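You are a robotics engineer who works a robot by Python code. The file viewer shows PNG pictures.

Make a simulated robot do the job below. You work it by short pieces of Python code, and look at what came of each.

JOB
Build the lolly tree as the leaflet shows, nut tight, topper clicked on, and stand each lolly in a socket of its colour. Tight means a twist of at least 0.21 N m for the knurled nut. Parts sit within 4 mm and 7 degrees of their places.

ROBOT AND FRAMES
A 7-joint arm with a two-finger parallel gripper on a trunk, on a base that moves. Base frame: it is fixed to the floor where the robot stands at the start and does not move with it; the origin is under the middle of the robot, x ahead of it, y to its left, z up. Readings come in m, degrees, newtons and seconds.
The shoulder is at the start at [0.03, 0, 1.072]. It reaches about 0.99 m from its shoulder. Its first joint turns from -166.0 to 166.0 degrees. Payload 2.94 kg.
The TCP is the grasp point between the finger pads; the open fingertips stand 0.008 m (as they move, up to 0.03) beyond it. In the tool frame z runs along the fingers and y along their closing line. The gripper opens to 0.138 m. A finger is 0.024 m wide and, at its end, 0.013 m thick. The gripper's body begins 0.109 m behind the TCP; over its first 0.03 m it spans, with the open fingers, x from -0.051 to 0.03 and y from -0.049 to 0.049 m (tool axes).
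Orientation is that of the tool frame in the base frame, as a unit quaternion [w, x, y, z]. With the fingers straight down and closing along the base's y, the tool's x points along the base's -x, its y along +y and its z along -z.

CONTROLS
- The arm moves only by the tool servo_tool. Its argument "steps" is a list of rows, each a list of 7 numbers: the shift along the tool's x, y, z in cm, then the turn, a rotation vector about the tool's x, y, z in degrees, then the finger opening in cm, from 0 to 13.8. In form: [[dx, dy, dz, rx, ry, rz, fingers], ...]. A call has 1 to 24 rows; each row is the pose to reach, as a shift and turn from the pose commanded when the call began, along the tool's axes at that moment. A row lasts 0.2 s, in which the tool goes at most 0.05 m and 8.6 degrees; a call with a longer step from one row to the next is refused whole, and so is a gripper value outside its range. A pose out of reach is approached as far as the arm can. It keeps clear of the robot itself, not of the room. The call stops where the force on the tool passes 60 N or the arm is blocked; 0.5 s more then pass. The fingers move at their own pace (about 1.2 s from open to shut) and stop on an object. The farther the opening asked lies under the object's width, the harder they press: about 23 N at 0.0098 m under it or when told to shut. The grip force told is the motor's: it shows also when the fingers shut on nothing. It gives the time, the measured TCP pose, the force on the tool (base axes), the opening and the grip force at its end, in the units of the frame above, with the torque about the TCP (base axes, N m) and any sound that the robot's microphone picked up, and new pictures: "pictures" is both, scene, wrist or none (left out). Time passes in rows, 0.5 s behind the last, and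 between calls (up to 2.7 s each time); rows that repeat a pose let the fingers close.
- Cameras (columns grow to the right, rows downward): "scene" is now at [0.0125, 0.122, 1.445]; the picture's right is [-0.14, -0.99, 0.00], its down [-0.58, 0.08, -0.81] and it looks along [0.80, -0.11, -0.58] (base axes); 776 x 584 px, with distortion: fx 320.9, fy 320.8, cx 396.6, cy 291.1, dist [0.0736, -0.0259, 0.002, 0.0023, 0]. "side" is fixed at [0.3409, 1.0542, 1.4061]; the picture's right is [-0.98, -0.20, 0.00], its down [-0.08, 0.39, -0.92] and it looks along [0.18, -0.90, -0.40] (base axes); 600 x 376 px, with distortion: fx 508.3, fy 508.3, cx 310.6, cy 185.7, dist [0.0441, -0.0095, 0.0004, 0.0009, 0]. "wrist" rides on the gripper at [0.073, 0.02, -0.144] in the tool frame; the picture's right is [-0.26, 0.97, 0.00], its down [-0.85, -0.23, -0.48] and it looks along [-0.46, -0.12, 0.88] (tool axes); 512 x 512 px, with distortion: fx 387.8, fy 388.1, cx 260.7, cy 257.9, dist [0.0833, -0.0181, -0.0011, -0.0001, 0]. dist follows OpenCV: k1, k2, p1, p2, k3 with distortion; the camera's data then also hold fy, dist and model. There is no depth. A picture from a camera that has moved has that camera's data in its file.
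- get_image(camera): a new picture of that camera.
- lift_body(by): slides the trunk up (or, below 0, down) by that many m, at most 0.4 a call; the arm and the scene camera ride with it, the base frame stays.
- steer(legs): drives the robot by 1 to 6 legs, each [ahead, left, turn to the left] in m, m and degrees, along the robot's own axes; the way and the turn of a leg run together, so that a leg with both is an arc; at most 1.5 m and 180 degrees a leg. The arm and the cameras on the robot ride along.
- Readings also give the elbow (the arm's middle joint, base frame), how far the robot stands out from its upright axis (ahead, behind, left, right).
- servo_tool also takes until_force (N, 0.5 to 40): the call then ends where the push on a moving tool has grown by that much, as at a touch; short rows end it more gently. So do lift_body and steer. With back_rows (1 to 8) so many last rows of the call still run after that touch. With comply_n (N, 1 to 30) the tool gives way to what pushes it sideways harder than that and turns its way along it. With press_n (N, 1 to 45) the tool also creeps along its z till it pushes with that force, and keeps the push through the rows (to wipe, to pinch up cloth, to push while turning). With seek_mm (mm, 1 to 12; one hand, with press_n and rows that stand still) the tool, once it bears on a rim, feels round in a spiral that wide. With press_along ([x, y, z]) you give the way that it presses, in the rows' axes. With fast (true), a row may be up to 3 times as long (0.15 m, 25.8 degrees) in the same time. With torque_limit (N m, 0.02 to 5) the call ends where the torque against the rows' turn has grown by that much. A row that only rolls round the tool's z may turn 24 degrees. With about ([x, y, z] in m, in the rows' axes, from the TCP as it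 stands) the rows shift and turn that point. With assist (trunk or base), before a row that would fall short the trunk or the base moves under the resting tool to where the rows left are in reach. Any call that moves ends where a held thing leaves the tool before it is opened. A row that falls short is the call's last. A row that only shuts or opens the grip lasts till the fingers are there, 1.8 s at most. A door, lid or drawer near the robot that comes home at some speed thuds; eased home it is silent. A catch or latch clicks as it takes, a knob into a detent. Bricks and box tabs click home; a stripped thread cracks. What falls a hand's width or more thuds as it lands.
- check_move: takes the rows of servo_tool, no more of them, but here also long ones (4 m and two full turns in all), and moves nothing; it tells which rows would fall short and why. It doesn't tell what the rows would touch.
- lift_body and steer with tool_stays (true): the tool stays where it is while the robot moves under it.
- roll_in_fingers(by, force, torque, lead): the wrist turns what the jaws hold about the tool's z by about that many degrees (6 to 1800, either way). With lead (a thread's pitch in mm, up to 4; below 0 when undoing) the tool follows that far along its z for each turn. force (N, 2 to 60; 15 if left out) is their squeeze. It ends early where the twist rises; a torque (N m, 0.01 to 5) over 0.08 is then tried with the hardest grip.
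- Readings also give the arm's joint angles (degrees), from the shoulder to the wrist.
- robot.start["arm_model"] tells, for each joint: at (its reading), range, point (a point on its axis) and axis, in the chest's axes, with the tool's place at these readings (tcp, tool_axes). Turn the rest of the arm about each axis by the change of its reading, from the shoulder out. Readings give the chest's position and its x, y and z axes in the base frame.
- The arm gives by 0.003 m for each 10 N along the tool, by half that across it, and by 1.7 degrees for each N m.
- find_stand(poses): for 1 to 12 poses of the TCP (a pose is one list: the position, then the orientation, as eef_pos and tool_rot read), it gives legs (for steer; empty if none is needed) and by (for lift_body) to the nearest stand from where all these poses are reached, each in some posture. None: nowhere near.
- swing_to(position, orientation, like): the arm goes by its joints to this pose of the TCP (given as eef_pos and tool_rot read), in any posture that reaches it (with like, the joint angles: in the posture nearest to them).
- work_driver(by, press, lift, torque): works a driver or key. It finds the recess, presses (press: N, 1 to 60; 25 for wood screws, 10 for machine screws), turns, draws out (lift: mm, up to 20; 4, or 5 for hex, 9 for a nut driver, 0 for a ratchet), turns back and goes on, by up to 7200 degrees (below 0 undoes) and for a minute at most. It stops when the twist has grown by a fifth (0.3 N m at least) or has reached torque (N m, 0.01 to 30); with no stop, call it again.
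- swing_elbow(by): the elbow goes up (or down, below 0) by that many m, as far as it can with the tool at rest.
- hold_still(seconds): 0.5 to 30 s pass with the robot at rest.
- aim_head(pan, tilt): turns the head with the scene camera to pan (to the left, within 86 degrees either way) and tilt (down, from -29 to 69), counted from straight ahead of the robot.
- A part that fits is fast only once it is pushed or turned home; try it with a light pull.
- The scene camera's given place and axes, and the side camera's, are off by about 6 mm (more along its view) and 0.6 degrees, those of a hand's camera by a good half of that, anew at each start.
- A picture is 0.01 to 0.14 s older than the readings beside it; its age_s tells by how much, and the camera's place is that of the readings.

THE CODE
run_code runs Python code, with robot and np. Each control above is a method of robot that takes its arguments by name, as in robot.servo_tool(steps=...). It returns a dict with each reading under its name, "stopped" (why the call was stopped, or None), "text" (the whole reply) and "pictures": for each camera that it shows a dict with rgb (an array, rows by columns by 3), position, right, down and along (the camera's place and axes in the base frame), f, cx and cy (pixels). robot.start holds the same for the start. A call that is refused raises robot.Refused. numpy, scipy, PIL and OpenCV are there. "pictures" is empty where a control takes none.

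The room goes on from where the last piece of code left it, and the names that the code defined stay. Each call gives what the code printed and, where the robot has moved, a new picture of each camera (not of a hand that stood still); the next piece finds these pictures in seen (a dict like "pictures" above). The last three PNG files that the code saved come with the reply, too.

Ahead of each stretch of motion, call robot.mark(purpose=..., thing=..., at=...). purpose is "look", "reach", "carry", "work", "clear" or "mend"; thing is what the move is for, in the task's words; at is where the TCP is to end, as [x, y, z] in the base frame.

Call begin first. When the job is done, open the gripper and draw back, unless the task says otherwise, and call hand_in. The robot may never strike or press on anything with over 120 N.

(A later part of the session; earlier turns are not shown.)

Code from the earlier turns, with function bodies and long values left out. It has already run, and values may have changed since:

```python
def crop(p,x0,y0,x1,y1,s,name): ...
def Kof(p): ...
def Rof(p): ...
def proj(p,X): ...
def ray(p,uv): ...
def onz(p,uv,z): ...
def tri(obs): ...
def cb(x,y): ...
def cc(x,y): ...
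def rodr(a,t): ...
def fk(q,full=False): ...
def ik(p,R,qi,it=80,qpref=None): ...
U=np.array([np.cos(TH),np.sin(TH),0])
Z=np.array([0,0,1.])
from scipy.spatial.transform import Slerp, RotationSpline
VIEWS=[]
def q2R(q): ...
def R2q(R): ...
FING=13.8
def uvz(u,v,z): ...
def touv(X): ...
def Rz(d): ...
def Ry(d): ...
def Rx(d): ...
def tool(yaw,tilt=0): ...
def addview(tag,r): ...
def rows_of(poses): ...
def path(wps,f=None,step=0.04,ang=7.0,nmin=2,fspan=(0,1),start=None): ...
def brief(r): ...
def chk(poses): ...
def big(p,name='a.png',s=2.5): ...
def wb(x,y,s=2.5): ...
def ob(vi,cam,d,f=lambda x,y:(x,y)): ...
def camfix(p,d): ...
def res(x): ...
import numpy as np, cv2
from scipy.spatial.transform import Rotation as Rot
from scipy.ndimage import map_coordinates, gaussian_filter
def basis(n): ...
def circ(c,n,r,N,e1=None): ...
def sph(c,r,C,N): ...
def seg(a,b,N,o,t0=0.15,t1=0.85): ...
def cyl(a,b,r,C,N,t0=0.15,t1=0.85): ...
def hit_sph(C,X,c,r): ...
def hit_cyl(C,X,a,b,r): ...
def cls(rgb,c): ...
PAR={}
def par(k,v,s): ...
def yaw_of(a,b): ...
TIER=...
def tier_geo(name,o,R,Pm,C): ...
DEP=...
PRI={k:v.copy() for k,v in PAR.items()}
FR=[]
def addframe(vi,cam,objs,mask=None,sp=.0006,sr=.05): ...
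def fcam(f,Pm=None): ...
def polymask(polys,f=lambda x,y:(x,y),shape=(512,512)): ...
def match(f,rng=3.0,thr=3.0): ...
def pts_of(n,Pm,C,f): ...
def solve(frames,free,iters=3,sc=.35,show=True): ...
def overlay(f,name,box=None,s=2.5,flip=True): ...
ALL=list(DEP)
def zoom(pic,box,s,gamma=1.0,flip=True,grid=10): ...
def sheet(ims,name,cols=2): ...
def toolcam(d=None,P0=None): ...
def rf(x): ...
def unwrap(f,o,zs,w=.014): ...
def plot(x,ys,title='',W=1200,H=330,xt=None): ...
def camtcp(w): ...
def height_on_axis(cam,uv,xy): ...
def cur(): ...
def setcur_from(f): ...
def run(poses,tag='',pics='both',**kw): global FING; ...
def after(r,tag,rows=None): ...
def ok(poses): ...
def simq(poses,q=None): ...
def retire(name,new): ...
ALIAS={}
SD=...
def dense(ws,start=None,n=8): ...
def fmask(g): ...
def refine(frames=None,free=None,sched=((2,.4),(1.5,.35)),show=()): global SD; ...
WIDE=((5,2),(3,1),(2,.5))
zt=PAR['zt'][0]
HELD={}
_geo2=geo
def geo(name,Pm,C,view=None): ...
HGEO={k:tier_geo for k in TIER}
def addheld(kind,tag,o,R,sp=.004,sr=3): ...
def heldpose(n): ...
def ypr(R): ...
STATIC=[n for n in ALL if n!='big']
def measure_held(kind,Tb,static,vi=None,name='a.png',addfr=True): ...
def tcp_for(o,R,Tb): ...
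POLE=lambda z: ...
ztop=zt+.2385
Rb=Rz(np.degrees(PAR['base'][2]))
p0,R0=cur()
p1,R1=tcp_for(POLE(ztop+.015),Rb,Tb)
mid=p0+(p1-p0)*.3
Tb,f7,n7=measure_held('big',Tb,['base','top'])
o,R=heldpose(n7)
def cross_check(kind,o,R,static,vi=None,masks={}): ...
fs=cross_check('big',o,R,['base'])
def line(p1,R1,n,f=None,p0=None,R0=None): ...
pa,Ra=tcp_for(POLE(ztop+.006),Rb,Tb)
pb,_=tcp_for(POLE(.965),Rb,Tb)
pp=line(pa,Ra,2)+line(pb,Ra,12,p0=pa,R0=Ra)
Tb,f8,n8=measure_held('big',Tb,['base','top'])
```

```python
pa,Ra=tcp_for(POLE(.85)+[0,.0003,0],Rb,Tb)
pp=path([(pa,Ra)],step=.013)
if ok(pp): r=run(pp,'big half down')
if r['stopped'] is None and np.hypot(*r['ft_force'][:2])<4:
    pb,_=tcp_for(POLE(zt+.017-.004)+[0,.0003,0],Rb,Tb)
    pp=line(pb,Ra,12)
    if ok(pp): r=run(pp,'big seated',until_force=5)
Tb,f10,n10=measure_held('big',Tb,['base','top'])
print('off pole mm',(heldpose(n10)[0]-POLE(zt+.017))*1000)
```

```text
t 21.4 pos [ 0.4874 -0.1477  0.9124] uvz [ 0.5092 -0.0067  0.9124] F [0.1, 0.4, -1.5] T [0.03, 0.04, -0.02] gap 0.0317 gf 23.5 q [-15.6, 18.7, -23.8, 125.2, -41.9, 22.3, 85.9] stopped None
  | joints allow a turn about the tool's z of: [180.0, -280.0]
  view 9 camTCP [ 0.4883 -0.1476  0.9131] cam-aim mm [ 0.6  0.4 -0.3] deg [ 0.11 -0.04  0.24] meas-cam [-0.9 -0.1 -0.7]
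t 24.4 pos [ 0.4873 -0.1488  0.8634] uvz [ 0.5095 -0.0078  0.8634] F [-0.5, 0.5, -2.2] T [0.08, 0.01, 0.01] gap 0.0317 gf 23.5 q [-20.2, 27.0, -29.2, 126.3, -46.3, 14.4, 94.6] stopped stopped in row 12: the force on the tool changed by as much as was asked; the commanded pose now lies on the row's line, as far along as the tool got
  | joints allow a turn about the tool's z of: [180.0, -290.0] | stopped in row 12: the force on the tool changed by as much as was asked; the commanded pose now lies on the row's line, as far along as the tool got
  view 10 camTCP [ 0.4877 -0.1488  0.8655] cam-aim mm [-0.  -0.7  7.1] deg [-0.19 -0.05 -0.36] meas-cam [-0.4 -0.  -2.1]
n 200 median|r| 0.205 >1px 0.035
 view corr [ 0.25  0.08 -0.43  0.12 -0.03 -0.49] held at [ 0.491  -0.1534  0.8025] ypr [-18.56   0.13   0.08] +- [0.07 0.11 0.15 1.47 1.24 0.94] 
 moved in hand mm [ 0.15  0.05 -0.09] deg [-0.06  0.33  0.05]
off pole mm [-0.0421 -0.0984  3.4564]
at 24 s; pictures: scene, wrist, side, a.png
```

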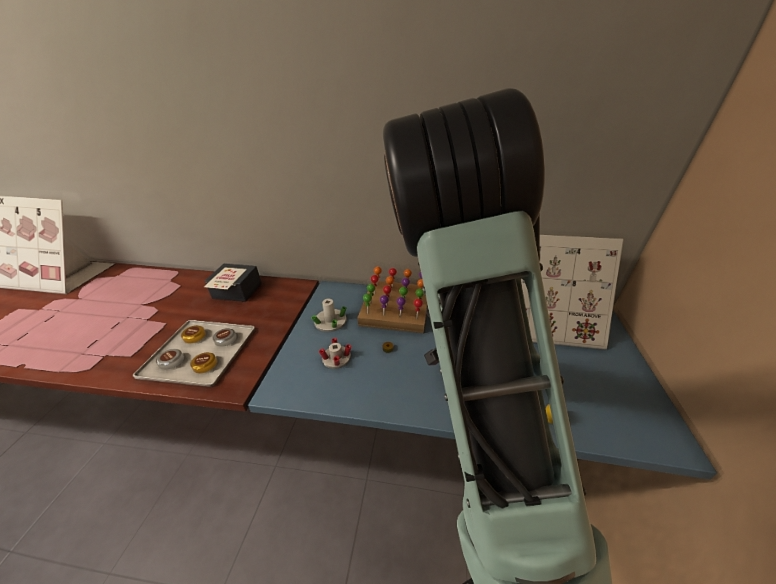

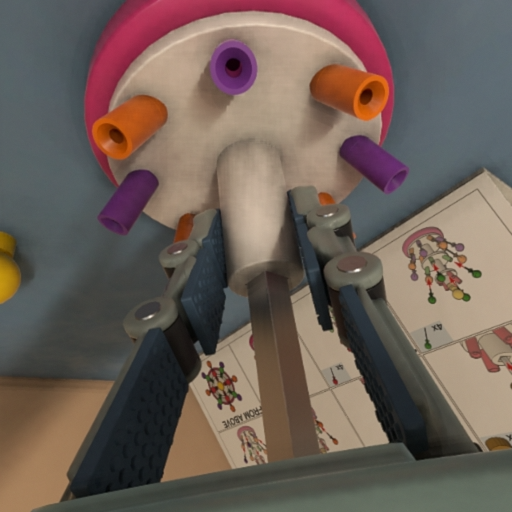

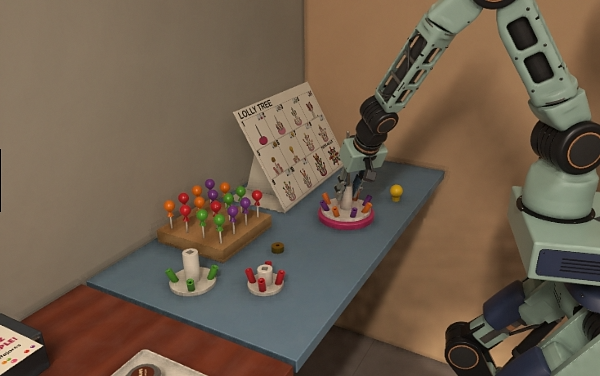

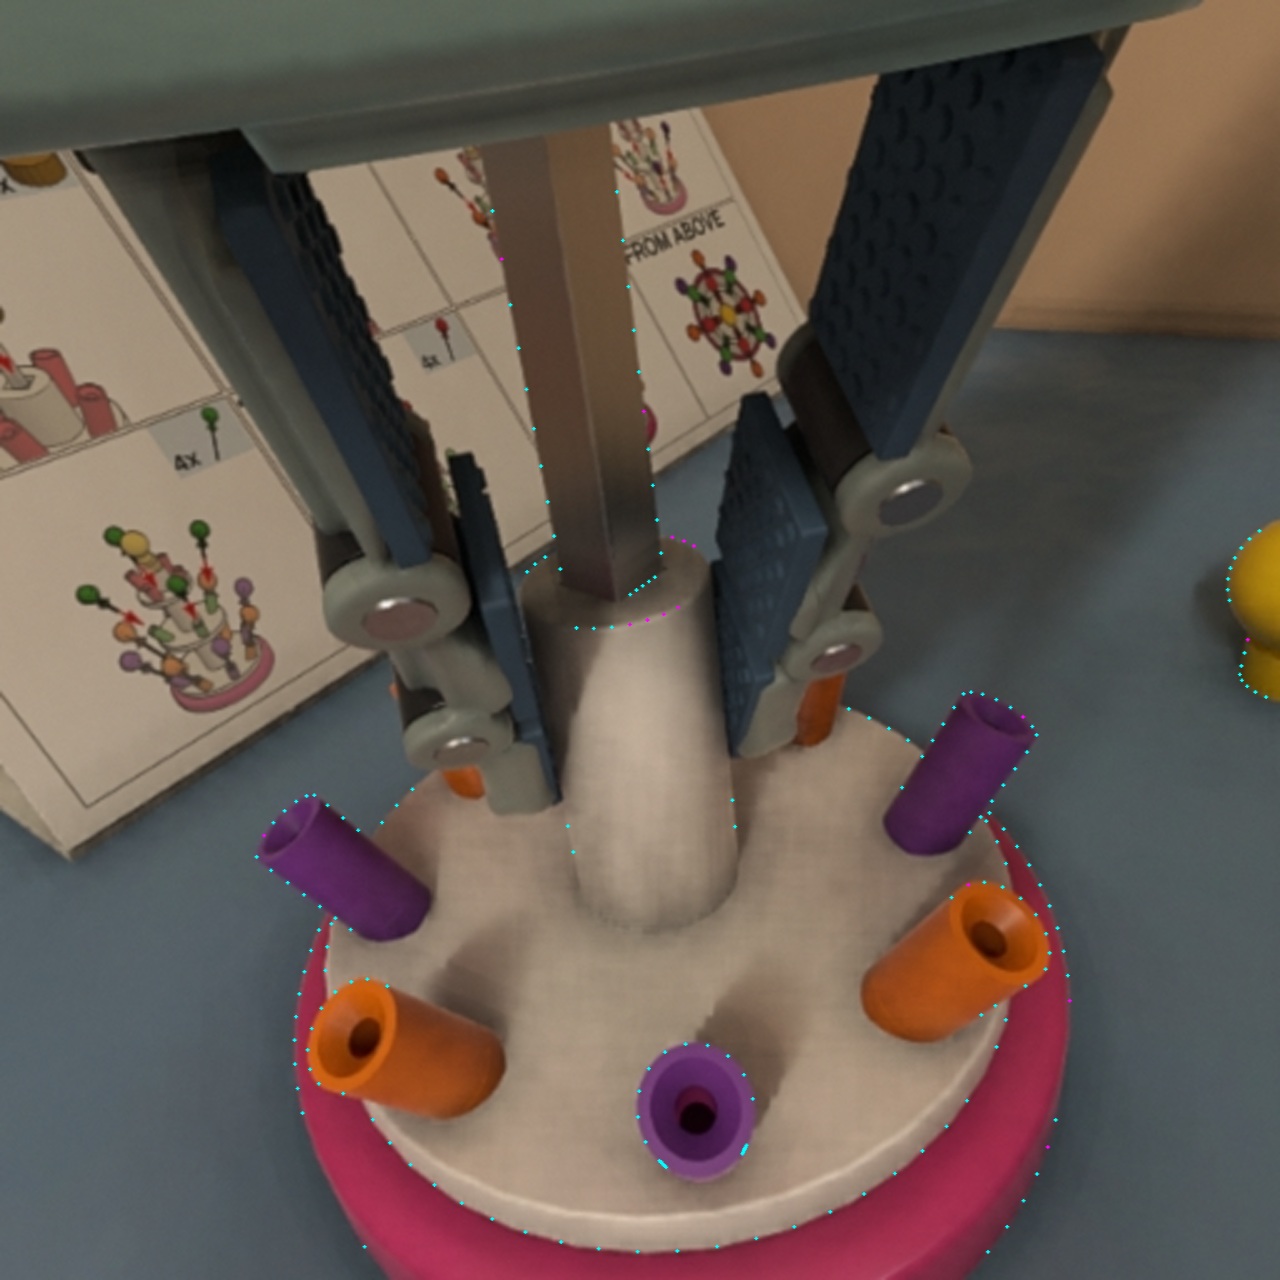

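```python
p0,R0=cur()
robot.mark(purpose='clear',thing='big tier',at=list(p0-.09*R0[:,2]))
r=run([(p0,R0,5.6)],'release big')
p0,R0=cur()
Rg=tool(-15,30);Gp=np.array([*PAR['green'][:2],zt+.054]);G=Gp-.011*Rg[:,2]
robot.mark(purpose='reach',thing='green tier',at=list(G))
w1=p0-.09*R0[:,2];w3=G-.08*Rg[:,2];w2=w1+(w3-w1)*.5-.015*U;w2[2]=.955
pp=path([(w1,R0),(w2,tool(-32,30)),(w3,Rg)],f=5.6,step=.035)
print(simq(pp)[::3].round(0))
if ok(pp): r=run(pp,'A green')
big(r['pictures']['wrist'])
```

```text
t 24.9 pos [ 0.4875 -0.1488  0.8635] uvz [ 0.5096 -0.0078  0.8635] F [0.1, 0.4, -1.1] T [0.0, 0.02, 0.01] gap 0.0566 gf 0.0 q [-20.2, 27.0, -29.2, 126.3, -46.3, 14.4, 94.6] stopped None
  | mean force: [-0.21, -0.04, -0.52] | joints allow a turn about the tool's z of: [180.0, -290.0]
  view 11 camTCP [ 0.4878 -0.1489  0.8657] cam-aim mm [ 0.1 -0.5 -0.2] deg [ 0.01 -0.04 -0.01] meas-cam [-0.3  0.1 -2.2]
[[-21.  23. -29. 127. -46.  17.  93.   0.]
 [-25.  11. -24. 128. -42.  30.  88.   0.]
 [-27.  16. -17. 119. -37.  32.  81.   0.]
 [-27.  24. -11. 106. -33.  34.  73.   0.]
 [-26.  34.  -6.  91. -30.  37.  66.   0.]
 [-25.  47.  -1.  72. -28.  41.  58.   0.]]
t 28.9 pos [0.7223 0.223  0.9114] uvz [0.6321 0.4146 0.9114] F [0.6, -0.3, 1.4] T [0.02, -0.01, 0.02] gap 0.0566 gf 0.0 q [-25.2, 48.8, -1.3, 69.2, -27.0, 41.4, 56.6] stopped None
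  | joints allow a turn about the tool's z of: [160.0, -250.0]
  view 12 camTCP [0.724  0.2207 0.9131] cam-aim mm [-0.6 -0.8 -1.7] deg [0.04 0.21 0.22] meas-cam [-1.7  2.3 -1.7]
at 29 s; pictures: scene, wrist, side, a.png
```

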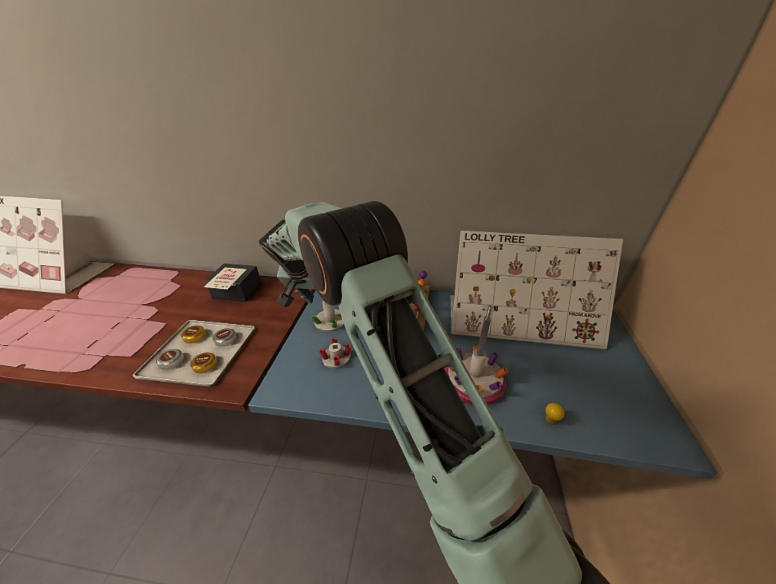

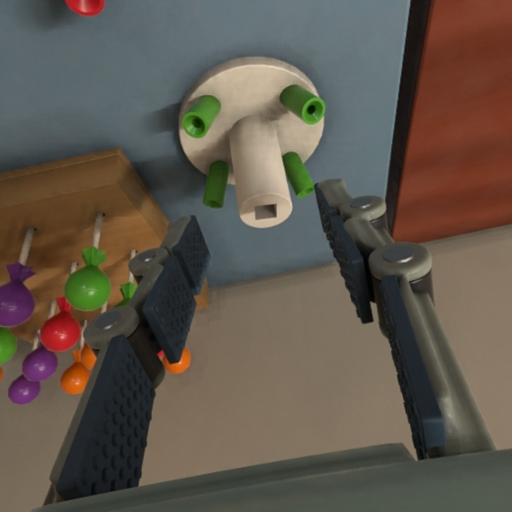

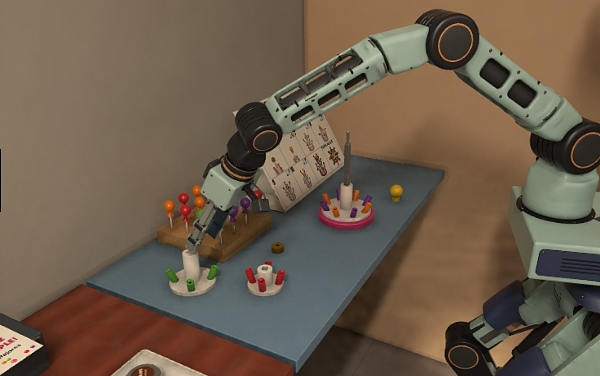

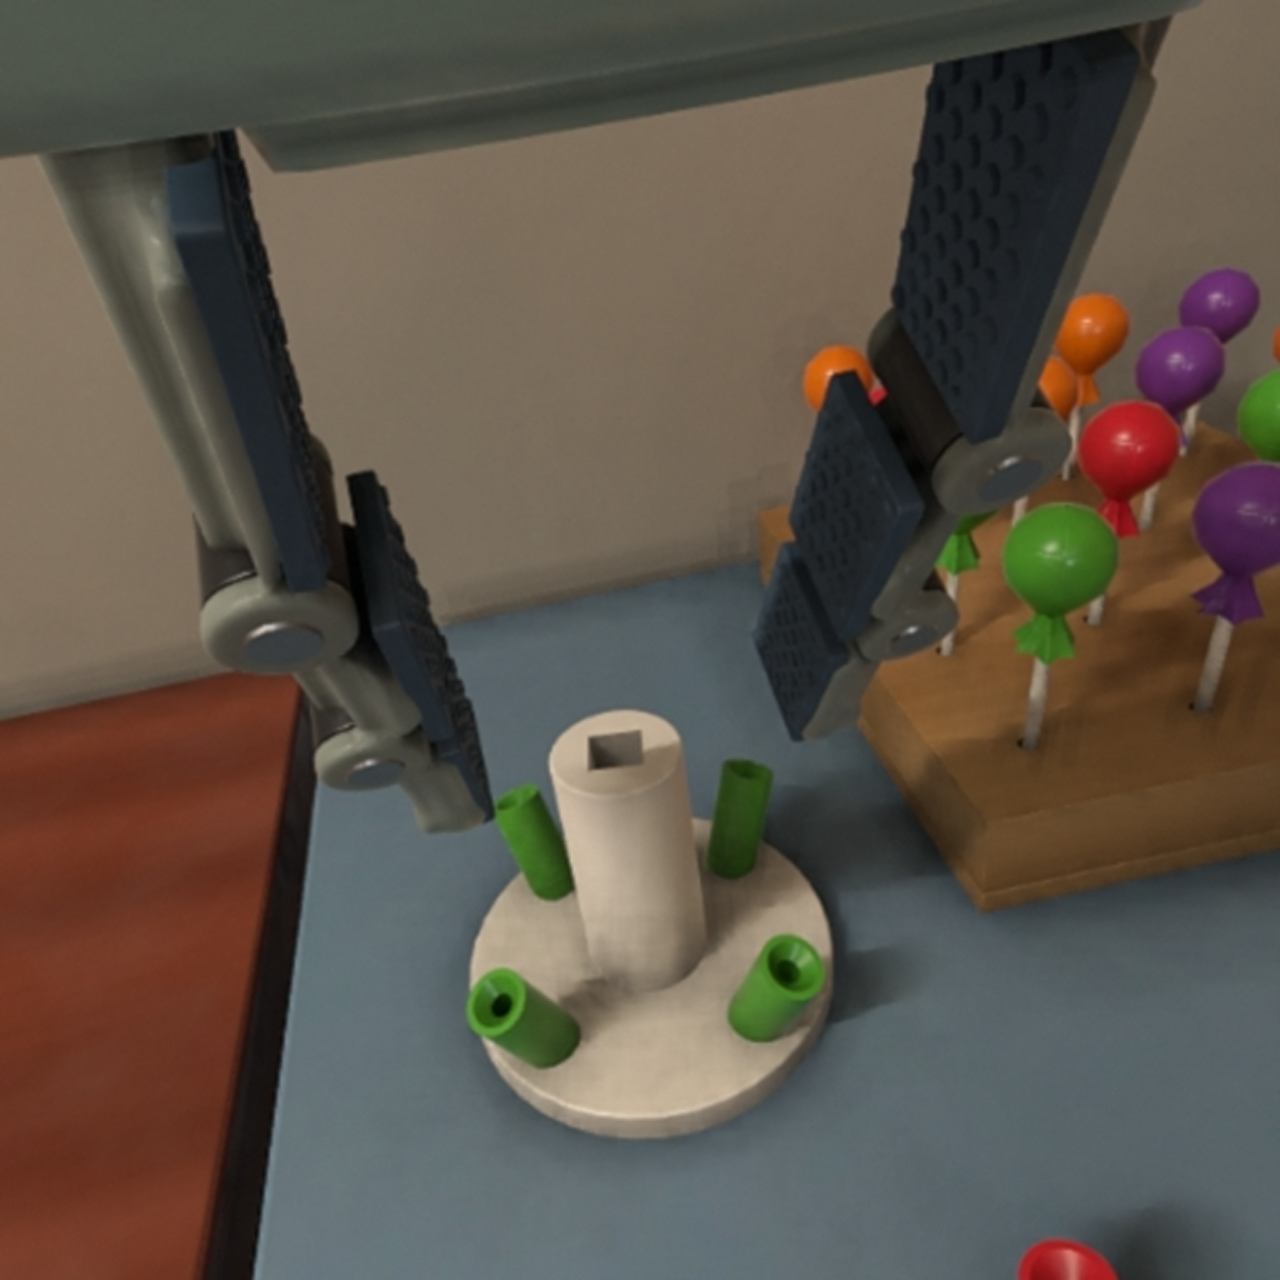

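```python
f12=addframe(12,'wrist',STATIC,fmask(.0566))
refine([f12],[f12['key']],WIDE)
refine(show=['zt','green','green_d','base','base_d','cam_wrist','v12wrist'])
setcur_from(f12);zt=PAR['zt'][0]
fs=cross_check('big',POLE(zt+.018),Rb,['base'],12);print('base top above table',heldpose('big#x12')[0]-POLE(zt))
Gp=np.array([*PAR['green'][:2],zt+.056]);G=Gp-.011*Rg[:,2]
robot.mark(purpose='reach',thing='green tier',at=list(G))
pp=path([(G,Rg)],f=4.8,step=.02);pp+=[(G,Rg,4.8),(G,Rg,2.0)]
if ok(pp): r=run(pp,'grip green')
p0,R0=cur();Tb=(R0.T@(np.array([*PAR['green'][:2],zt])-p0),R0.T@Rz(np.degrees(PAR['green'][3])))
STATIC.remove('green')
Tb,f,n=measure_held('green',Tb,STATIC)
```

```text
n 298 median|r| 0.303 >1px 0.087
n 6391 median|r| 0.177 >1px 0.039
zt [781.71] +- [0.57]
green [  769.13   209.      -0.   -3593.86] +- [0.58 0.6  0.01 1.91]
green_d [ 48.77   7.53  15.9   74.57   6.41  48.03  34.17 404.07] +- [0.11 0.26 0.06 0.15 0.08 0.11 0.16 7.17]
base [ 491.   -153.67 -319.31] +- [0.39 0.43 4.62]
base_d [ 74.83  17.31   3.1    5.91 204.99   3.8  237.  ] +- [ 0.11  0.24  0.29  0.02 10.    0.12 10.  ]
cam_wrist [ 0.86  0.33  2.57 -5.86 -3.08 -1.08] +- [0.26 0.36 0.55 0.54 0.86 0.65]
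v12wrist [ 0.51 -0.03 -1.26 -0.66  0.45 -0.52] +- [0.42 0.32 0.35 0.69 0.7  0.57]
n 563 median|r| 0.19 >1px 0.071
 fixed cams: held at [ 0.4912 -0.1541  0.8015] diff mm [ 0.21 -0.43  1.82] +- [0.15 0.2  0.19]
base top above table [ 0.0002 -0.0004  0.0198]
t 31.2 pos [0.7634 0.2108 0.8451] uvz [0.675  0.4142 0.8451] F [0.1, 0.1, 0.9] T [-0.02, 0.03, 0.03] gap 0.032 gf 22.8 q [-23.1, 59.9, -1.8, 59.5, -26.6, 39.2, 55.5] stopped None
  | mean force: [0.14, -0.05, 0.23] | joints allow a turn about the tool's z of: [150.0, -240.0]
  view 13 camTCP [0.7644 0.2092 0.847 ] cam-aim mm [ 0.5 -1.2 -0.2] deg [-0.05 -0.23 -0.23] meas-cam [-1.   1.6 -1.9]
n 174 median|r| 0.228 >1px 0.034
 view corr [-0.34  0.26 -0.15 -0.02 -0.39  0.27] held at [0.7692 0.2072 0.7814] ypr [154.21  -0.39  -0.08] +- [0.35 0.42 0.21 1.61 1.98 2.42] 
 moved in hand mm [-0.24 -1.26  0.76] deg [-0.2   0.37 -0.05]
at 31 s; pictures: scene, wrist, side, a.png
```

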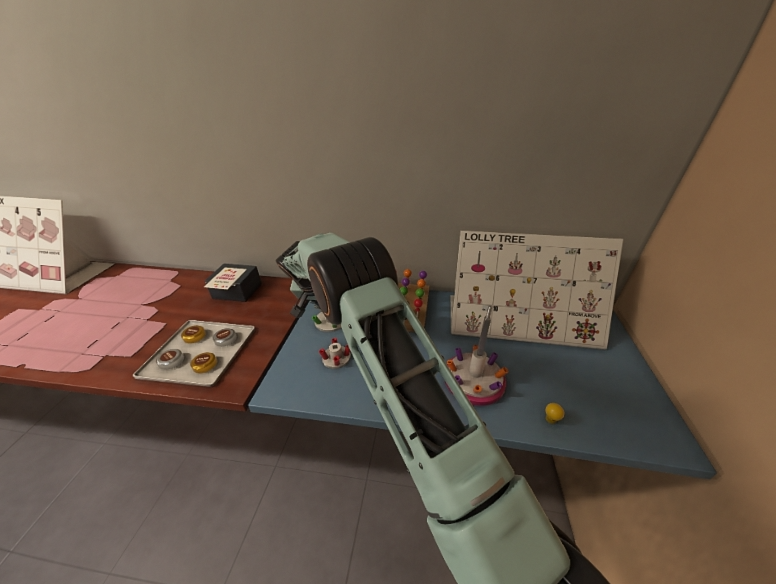

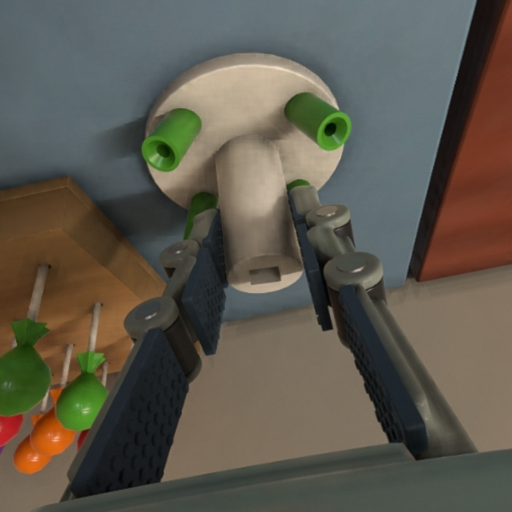

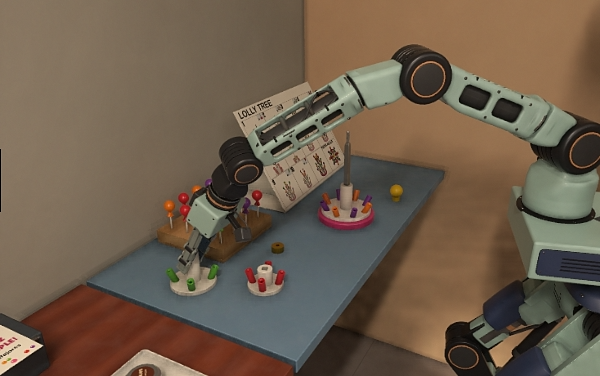

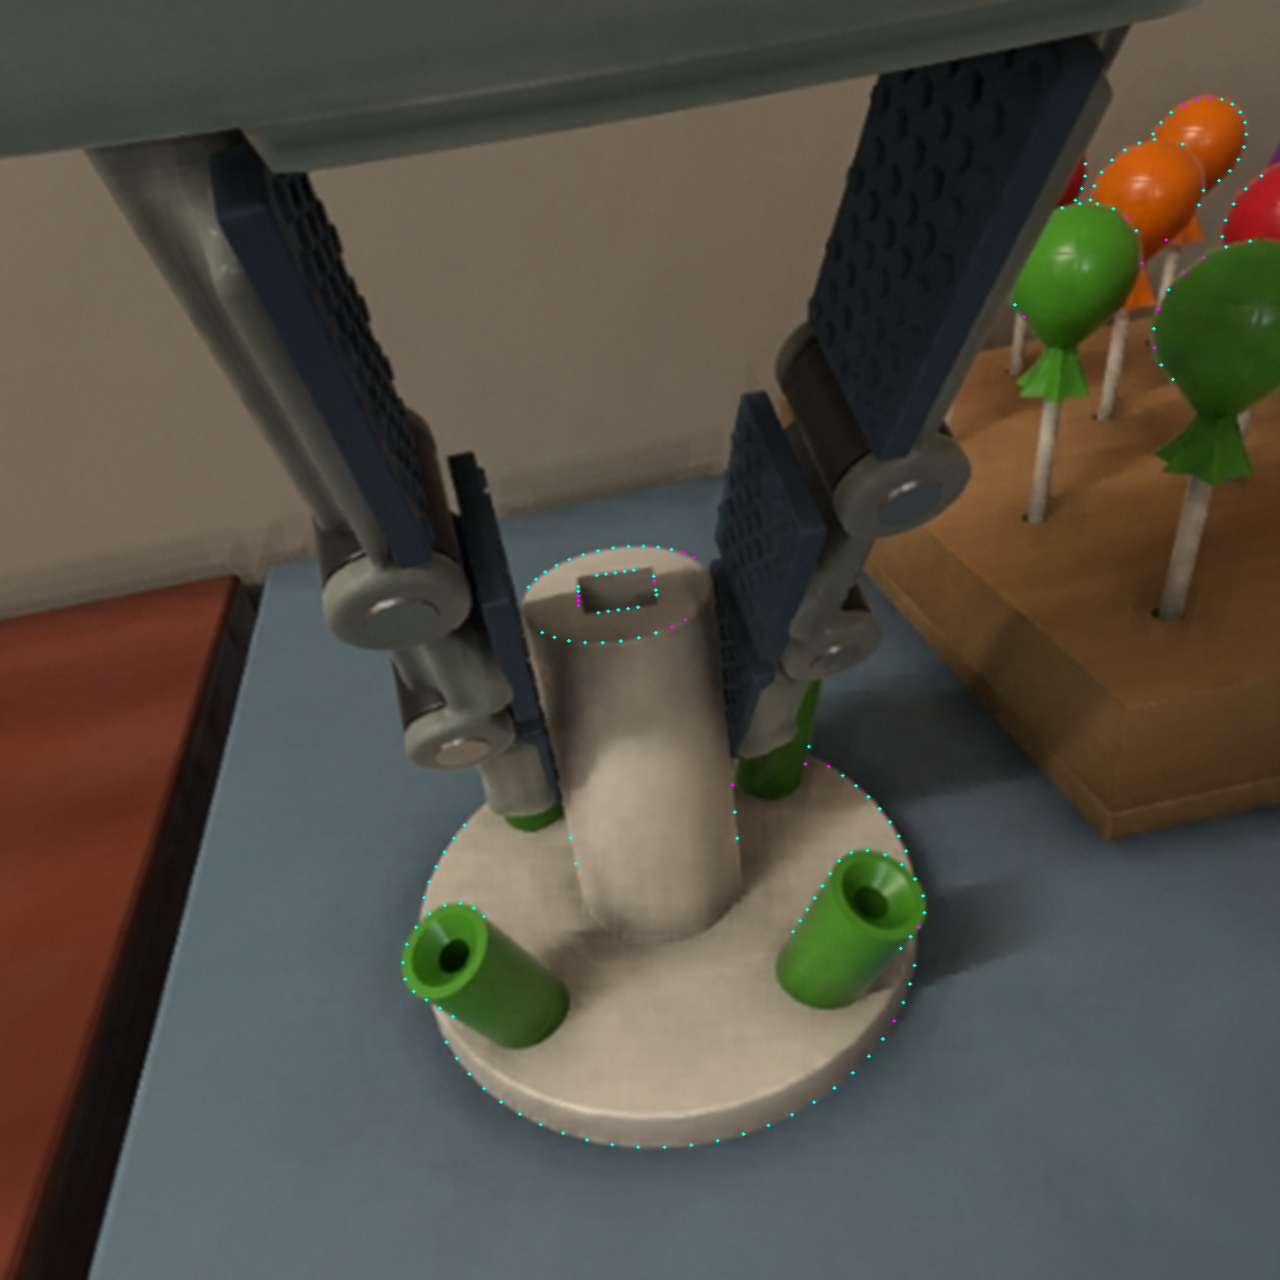

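```python
ztop=zt+.239
par('big1',[*PAR['base'][:2],.020,PAR['base'][2]],[.001,.001,.002,.02]);PRI['big1']=PAR['big1'].copy();ALIAS['big1']='big';DEP['big1']=['big1','big_d','rs','zt']
Rb=Rz(180+np.degrees(PAR['base'][2]))
p0,R0=cur();p1,R1=tcp_for(POLE(ztop+.012),Rb,Tb)
robot.mark(purpose='carry',thing='green tier',at=list(tcp_for(POLE(zt+.0945),Rb,Tb)[0]))
w1=p0+Z*.09-.012*U;w2=p0+(p1-p0)*.65;w2[2]=p1[2]+.006
pp=path([(w1,R0),(w2,R1),(p1,R1)],step=.04)
for p,R,f in pp: print(touv(p+R@Tb[0]))
if ok(pp): r=run(pp,'green over pole')
Tb,f,n=measure_held('green',Tb,['base','top','big1'])
o,R=heldpose(n);print('wrist: off pole mm',(o-POLE(ztop))*1000)
fs=cross_check('green',o,R,['base','big1'])
```

```text
[0.6795 0.4124 0.8026]
[0.675  0.4124 0.841 ]
[0.6677 0.4119 0.8789]
[0.6578 0.3978 0.9131]
[0.6479 0.3732 0.9411]
[0.638  0.3441 0.9644]
[0.6282 0.3125 0.9843]
[0.6182 0.2794 1.0014]
[0.608  0.245  1.0157]
[0.5973 0.2098 1.0272]
[0.5858 0.1738 1.0353]
[0.5732 0.1376 1.0387]
[0.5595 0.1014 1.0386]
[0.5453 0.0654 1.038 ]
[0.531  0.0296 1.0364]
[0.5194 0.001  1.0341]
[ 0.5144 -0.0115  1.0327]
t 35.0 pos [ 0.4858 -0.1516  1.097 ] uvz [ 0.5088 -0.0109  1.097 ] F [-0.6, 0.2, -1.3] T [0.03, 0.0, -0.01] gap 0.032 gf 22.3 q [18.1, -4.0, -4.3, 116.3, 11.6, 38.6, -22.1] stopped None
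  | joints allow a turn about the tool's z of: [190.0, -150.0]
  view 14 camTCP [ 0.4877 -0.1523  1.0983] cam-aim mm [ 2.3  0.3 -0.3] deg [ 0.03 -0.14  0.26] meas-cam [-1.9  0.7 -1.3]
n 196 median|r| 0.232 >1px 0.066
 view corr [-0.15 -1.42 -0.85  1.55  0.38  0.46] held at [ 0.4918 -0.1526  1.0315] ypr [161.95  -0.04  -0.07] +- [0.3  0.16 0.48 1.42 2.02 2.3 ] 
 moved in hand mm [ 0.12  0.   -0.08] deg [0.04 0.08 0.01]
wrist: off pole mm [ 0.777   1.0394 10.7561]
n 939 median|r| 0.205 >1px 0.063
 fixed cams: held at [ 0.4921 -0.1525  1.0327] diff mm [0.29 0.11 1.22] +- [0.18 0.19 0.16]
at 35 s; pictures: scene, wrist, side, a.png
```

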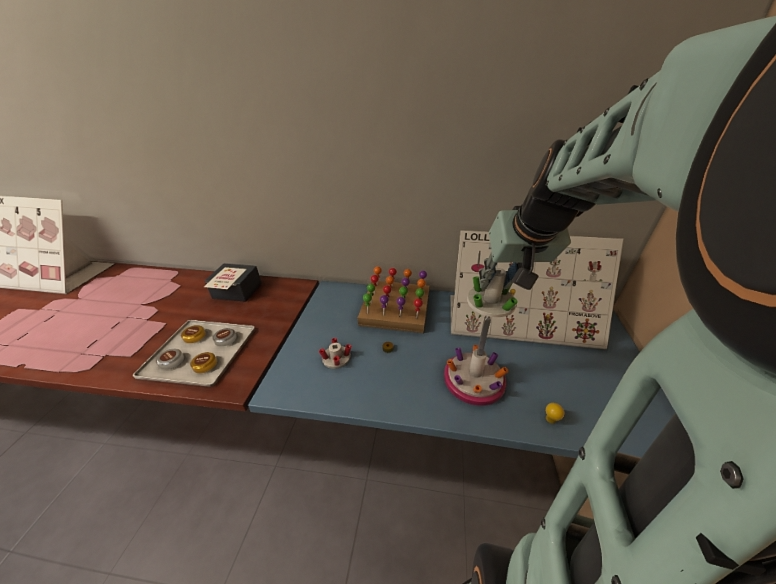

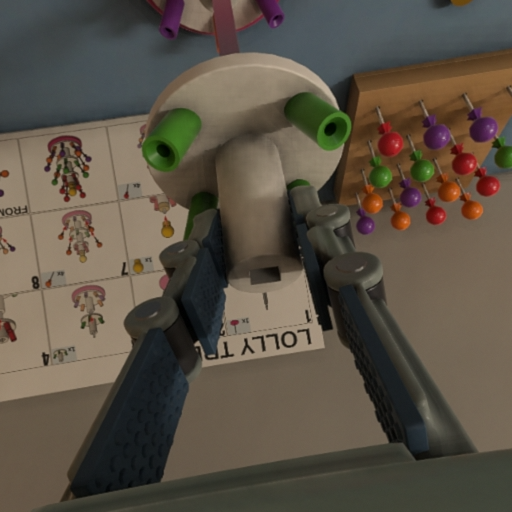

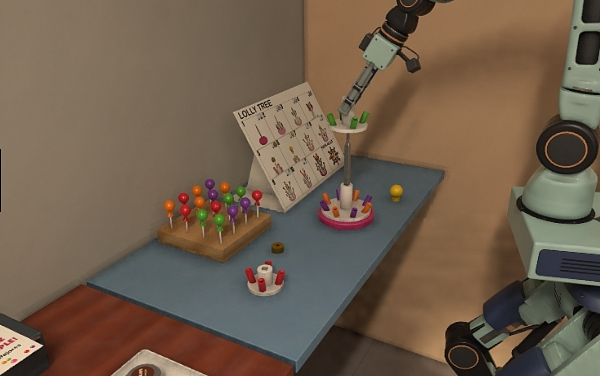

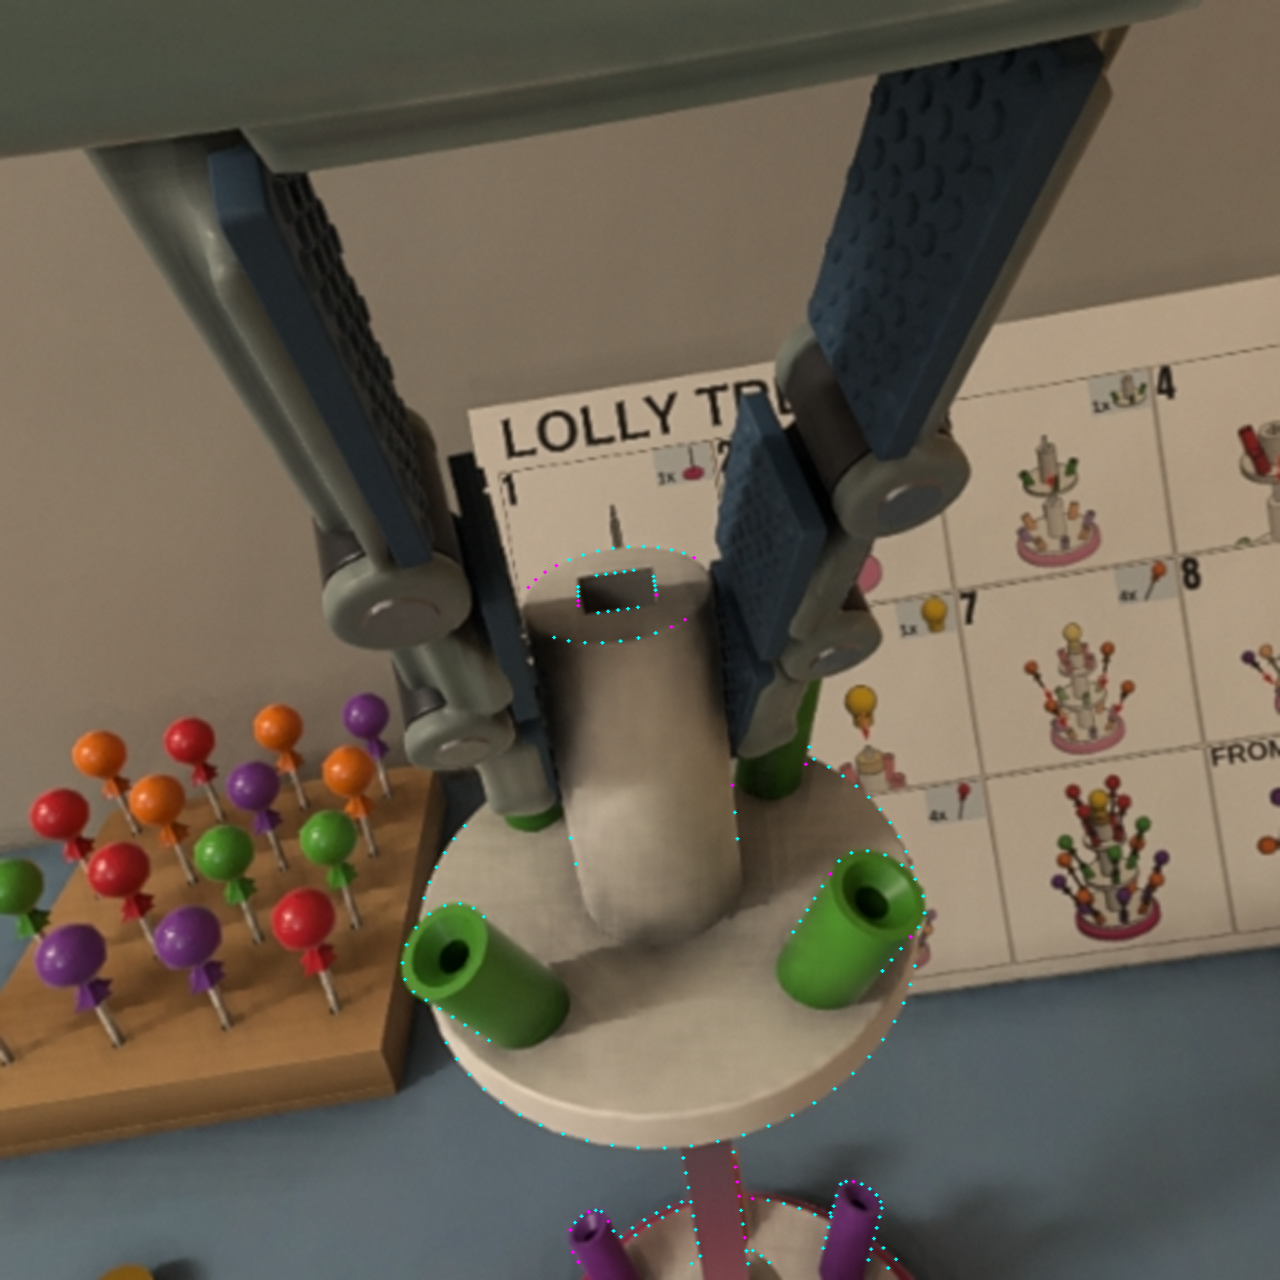

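```python
def slide_on(Tb,Rb,zseat,name,dxy=np.zeros(3)):
    pa,Ra=tcp_for(POLE(ztop+.005)+dxy,Rb,Tb);zb=max(.972,zseat-.003);pb,_=tcp_for(POLE(zb)+dxy,Rb,Tb)
    pp=line(pa,Ra,2)+line(pb,Ra,int((ztop+.005-zb)/.005)+1,p0=pa,R0=Ra)
    if not ok(pp): return
    r=run(pp,name+' on square',until_force=7)
    if r['stopped'] is not None or np.hypot(*r['ft_force'][:2])>4 or zb<=zseat: return r
    pc,_=tcp_for(POLE(zseat-.003)+dxy,Rb,Tb)
    pp=line(pc,Ra,min(24,int((zb-zseat)/.005)+1))
    if ok(pp): r=run(pp,name+' seated',until_force=5)
    return r
r=slide_on(Tb,Rb,zt+.020+.0747,'green')
Tb,f,n=measure_held('green',Tb,['base','top','big1'])
print('off pole mm',(heldpose(n)[0]-POLE(zt+.0947))*1000)
```

```text
t 38.0 pos [ 0.4853 -0.1517  1.0374] uvz [ 0.5083 -0.0112  1.0374] F [-0.3, -0.5, -0.8] T [-0.01, 0.02, -0.03] gap 0.032 gf 23.5 q [17.7, -0.4, -4.9, 122.9, 15.6, 28.8, -26.8] stopped None
  | joints allow a turn about the tool's z of: [190.0, -140.0]
  view 15 camTCP [ 0.4855 -0.1521  1.0396] cam-aim mm [0.  0.5 1.7] deg [-0.01  0.08  0.06] meas-cam [-0.2  0.4 -2.2]
t 42.8 pos [ 0.485  -0.1523  0.9407] uvz [ 0.5082 -0.0118  0.9407] F [0.6, 0.5, 0.7] T [0.04, -0.03, 0.01] gap 0.032 gf 23.2 q [23.0, 9.5, 0.4, 130.4, 35.1, 12.6, -47.1] stopped stopped in row 20: the force on the tool changed by as much as was asked; the commanded pose now lies on the row's line, as far along as the tool got
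  | joints allow a turn about the tool's z of: [250.0, -220.0] | stopped in row 20: the force on the tool changed by as much as was asked; the commanded pose now lies on the row's line, as far along as the tool got
  view 16 camTCP [ 0.4856 -0.1534  0.9418] cam-aim mm [ 0.1 -0.8  2.5] deg [-0.03  0.05 -0.35] meas-cam [-0.6  1.1 -1.1]
n 193 median|r| 0.268 >1px 0.041
 view corr [ 0.05 -0.24 -0.18  0.57  1.93  1.12] held at [ 0.4907 -0.1538  0.8758] ypr [161.52  -0.46  -0.1 ] +- [0.15 0.08 0.2  1.68 2.13 2.48] 
 moved in hand mm [ 0.23  0.01 -0.1 ] deg [-0.14  0.4  -0.03]
off pole mm [-0.3319 -0.1699 -0.657 ]
at 43 s; pictures: scene, wrist, side, a.png
```

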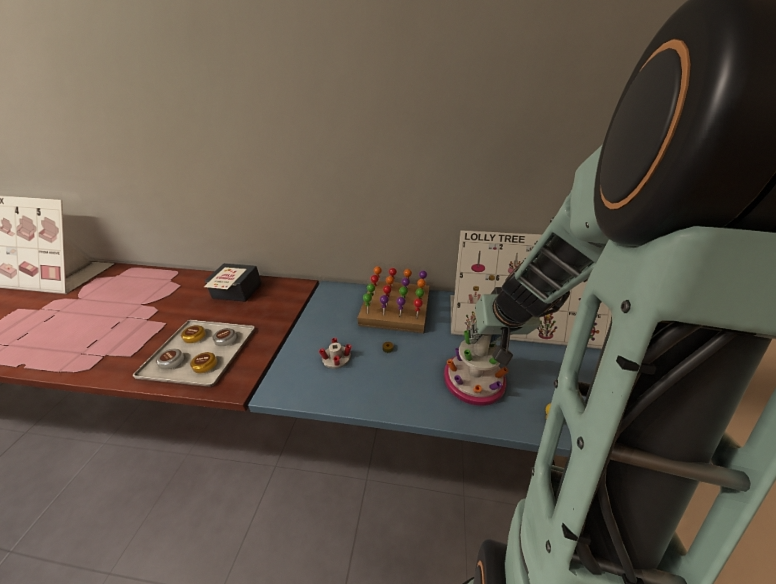

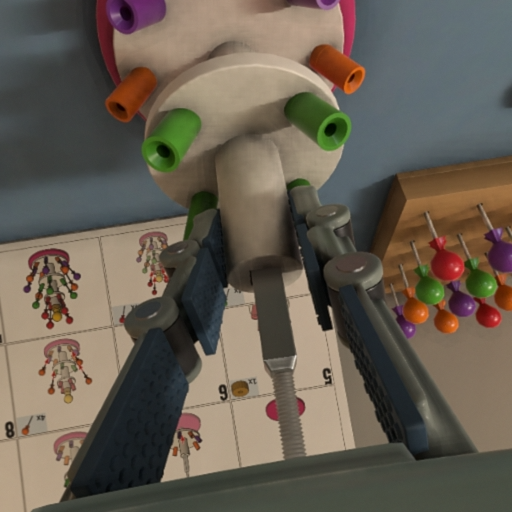

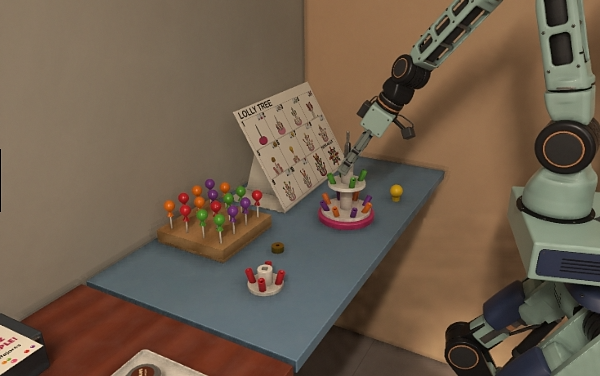

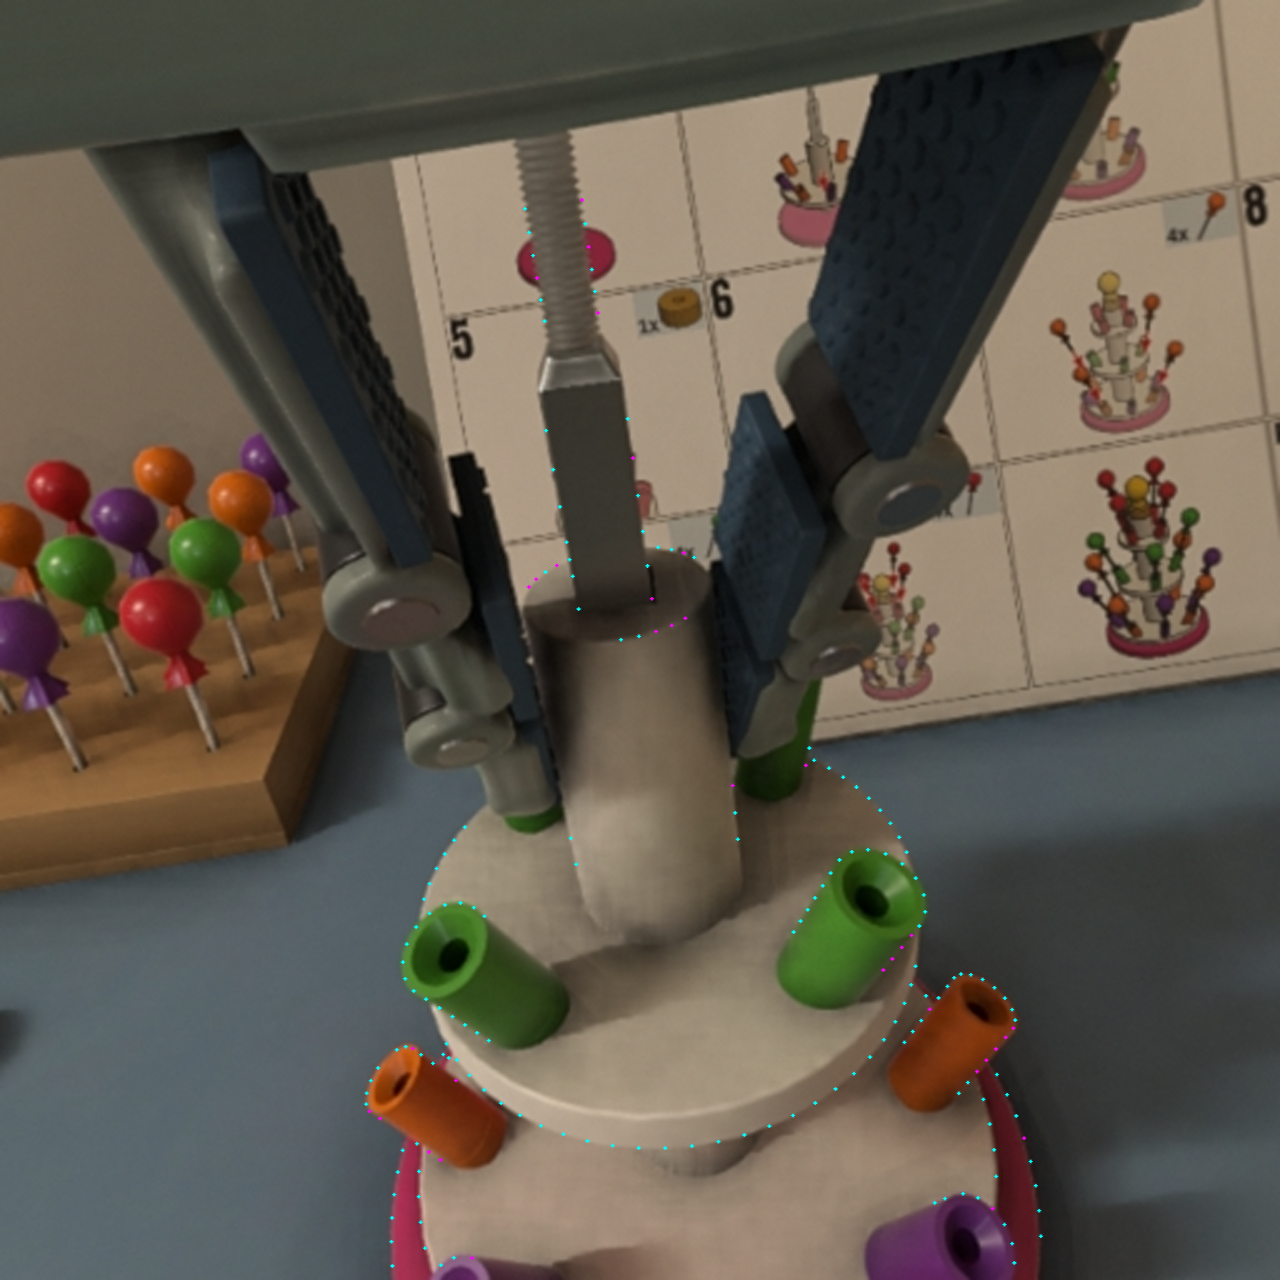

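```python
par('green1',[*PAR['base'][:2],.0945,PAR['base'][2]],[.001,.001,.002,.02]);PRI['green1']=PAR['green1'].copy();ALIAS['green1']='green';DEP['green1']=['green1','green_d','rs','zt']
# thread pitch from this picture
ls,im,az=unwrap(f,POLE(0),np.arange(.993,1.018,.00005),w=.002);sg=im.mean((1,2));sg-=gaussian_filter(sg,25);F=abs(np.fft.rfft(sg*np.hanning(len(sg)),8192));fr=np.fft.rfftfreq(8192,.05);print('pitch mm',1/fr[np.argmax(F*(fr>.4))])
p0,R0=cur()
robot.mark(purpose='clear',thing='green tier',at=list(p0-.1*R0[:,2]))
r=run([(p0,R0,5.2)],'release green')
p0,R0=cur()
Rg=tool(np.degrees(PAR['red'][3])-45,0);G=np.array([*PAR['red'][:2],zt+.025+.030])
robot.mark(purpose='reach',thing='red tier',at=list(G))
w1=p0-.10*R0[:,2];w3=G+.06*Z;w2=w1+(w3-w1)*.5-.015*U;w2[2]=1.0
pp=path([(w1,R0),(w2,tool(-22,14)),(w3,Rg)],f=4.6,step=.035)
print(simq(pp)[::3].round(0))
if ok(pp): r=run(pp,'A red')
f=addframe(len(VIEWS)-1,'wrist',STATIC+['big1','green1'],fmask(r['finger_gap']))
refine([f],[f['key']],WIDE);refine([f],[f['key'],'red'],show=['red',f['key']]);overlay(f,'a.png')
```

```text
pitch mm 1.3298701298701299
t 43.3 pos [ 0.485  -0.1523  0.9407] uvz [ 0.5082 -0.0118  0.9407] F [0.6, -0.5, -0.8] T [-0.02, 0.01, 0.01] gap 0.0518 gf 0.0 q [23.0, 9.5, 0.4, 130.4, 35.2, 12.6, -47.2] stopped None
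  | mean force: [-0.43, 0.59, 0.07] | joints allow a turn about the tool's z of: [250.0, -220.0]
  view 17 camTCP [ 0.4856 -0.1534  0.9417] cam-aim mm [ 0.2 -0.5  0. ] deg [-0.12  0.01 -0.07] meas-cam [-0.6  1.1 -1. ]
[[ 21.   6.  -2. 131.  31.  15. -44.   0.]
 [ 20.  -6.  -2. 130.  11.  29. -20.   0.]
 [ 15.   2.  12. 121.  -8.  38.  19.   0.]
 [  6.  15.  17. 107. -15.  49.  42.   0.]
 [ -3.  30.  17.  91. -15.  57.  57.   0.]
 [ -9.  46.  16.  72. -13.  64.  65.   0.]]
t 47.2 pos [0.6139 0.1918 0.8945] uvz [0.5366 0.3545 0.8945] F [0.2, 0.3, 0.4] T [0.0, -0.01, 0.04] gap 0.046 gf 0.0 q [-10.3, 47.8, 14.0, 69.1, -11.3, 64.8, 65.0] stopped None
  | joints allow a turn about the tool's z of: [130.0, -260.0]
  view 18 camTCP [0.613  0.1923 0.8968] cam-aim mm [-1.8  1.6  0.1] deg [-0.06  0.29  0.28] meas-cam [ 0.9 -0.5 -2.3]
n 196 median|r| 0.284 >1px 0.031
n 195 median|r| 0.297 >1px 0.031
red [614.63 191.16  -0.    76.97] +- [0.24 0.3  0.01 2.04]
v18wrist [ 0.73  1.4  -0.28 -0.02  1.15  0.23] +- [0.29 0.32 0.29 0.73 0.68 0.78]
at 47 s; pictures: scene, wrist, side, a.png
```

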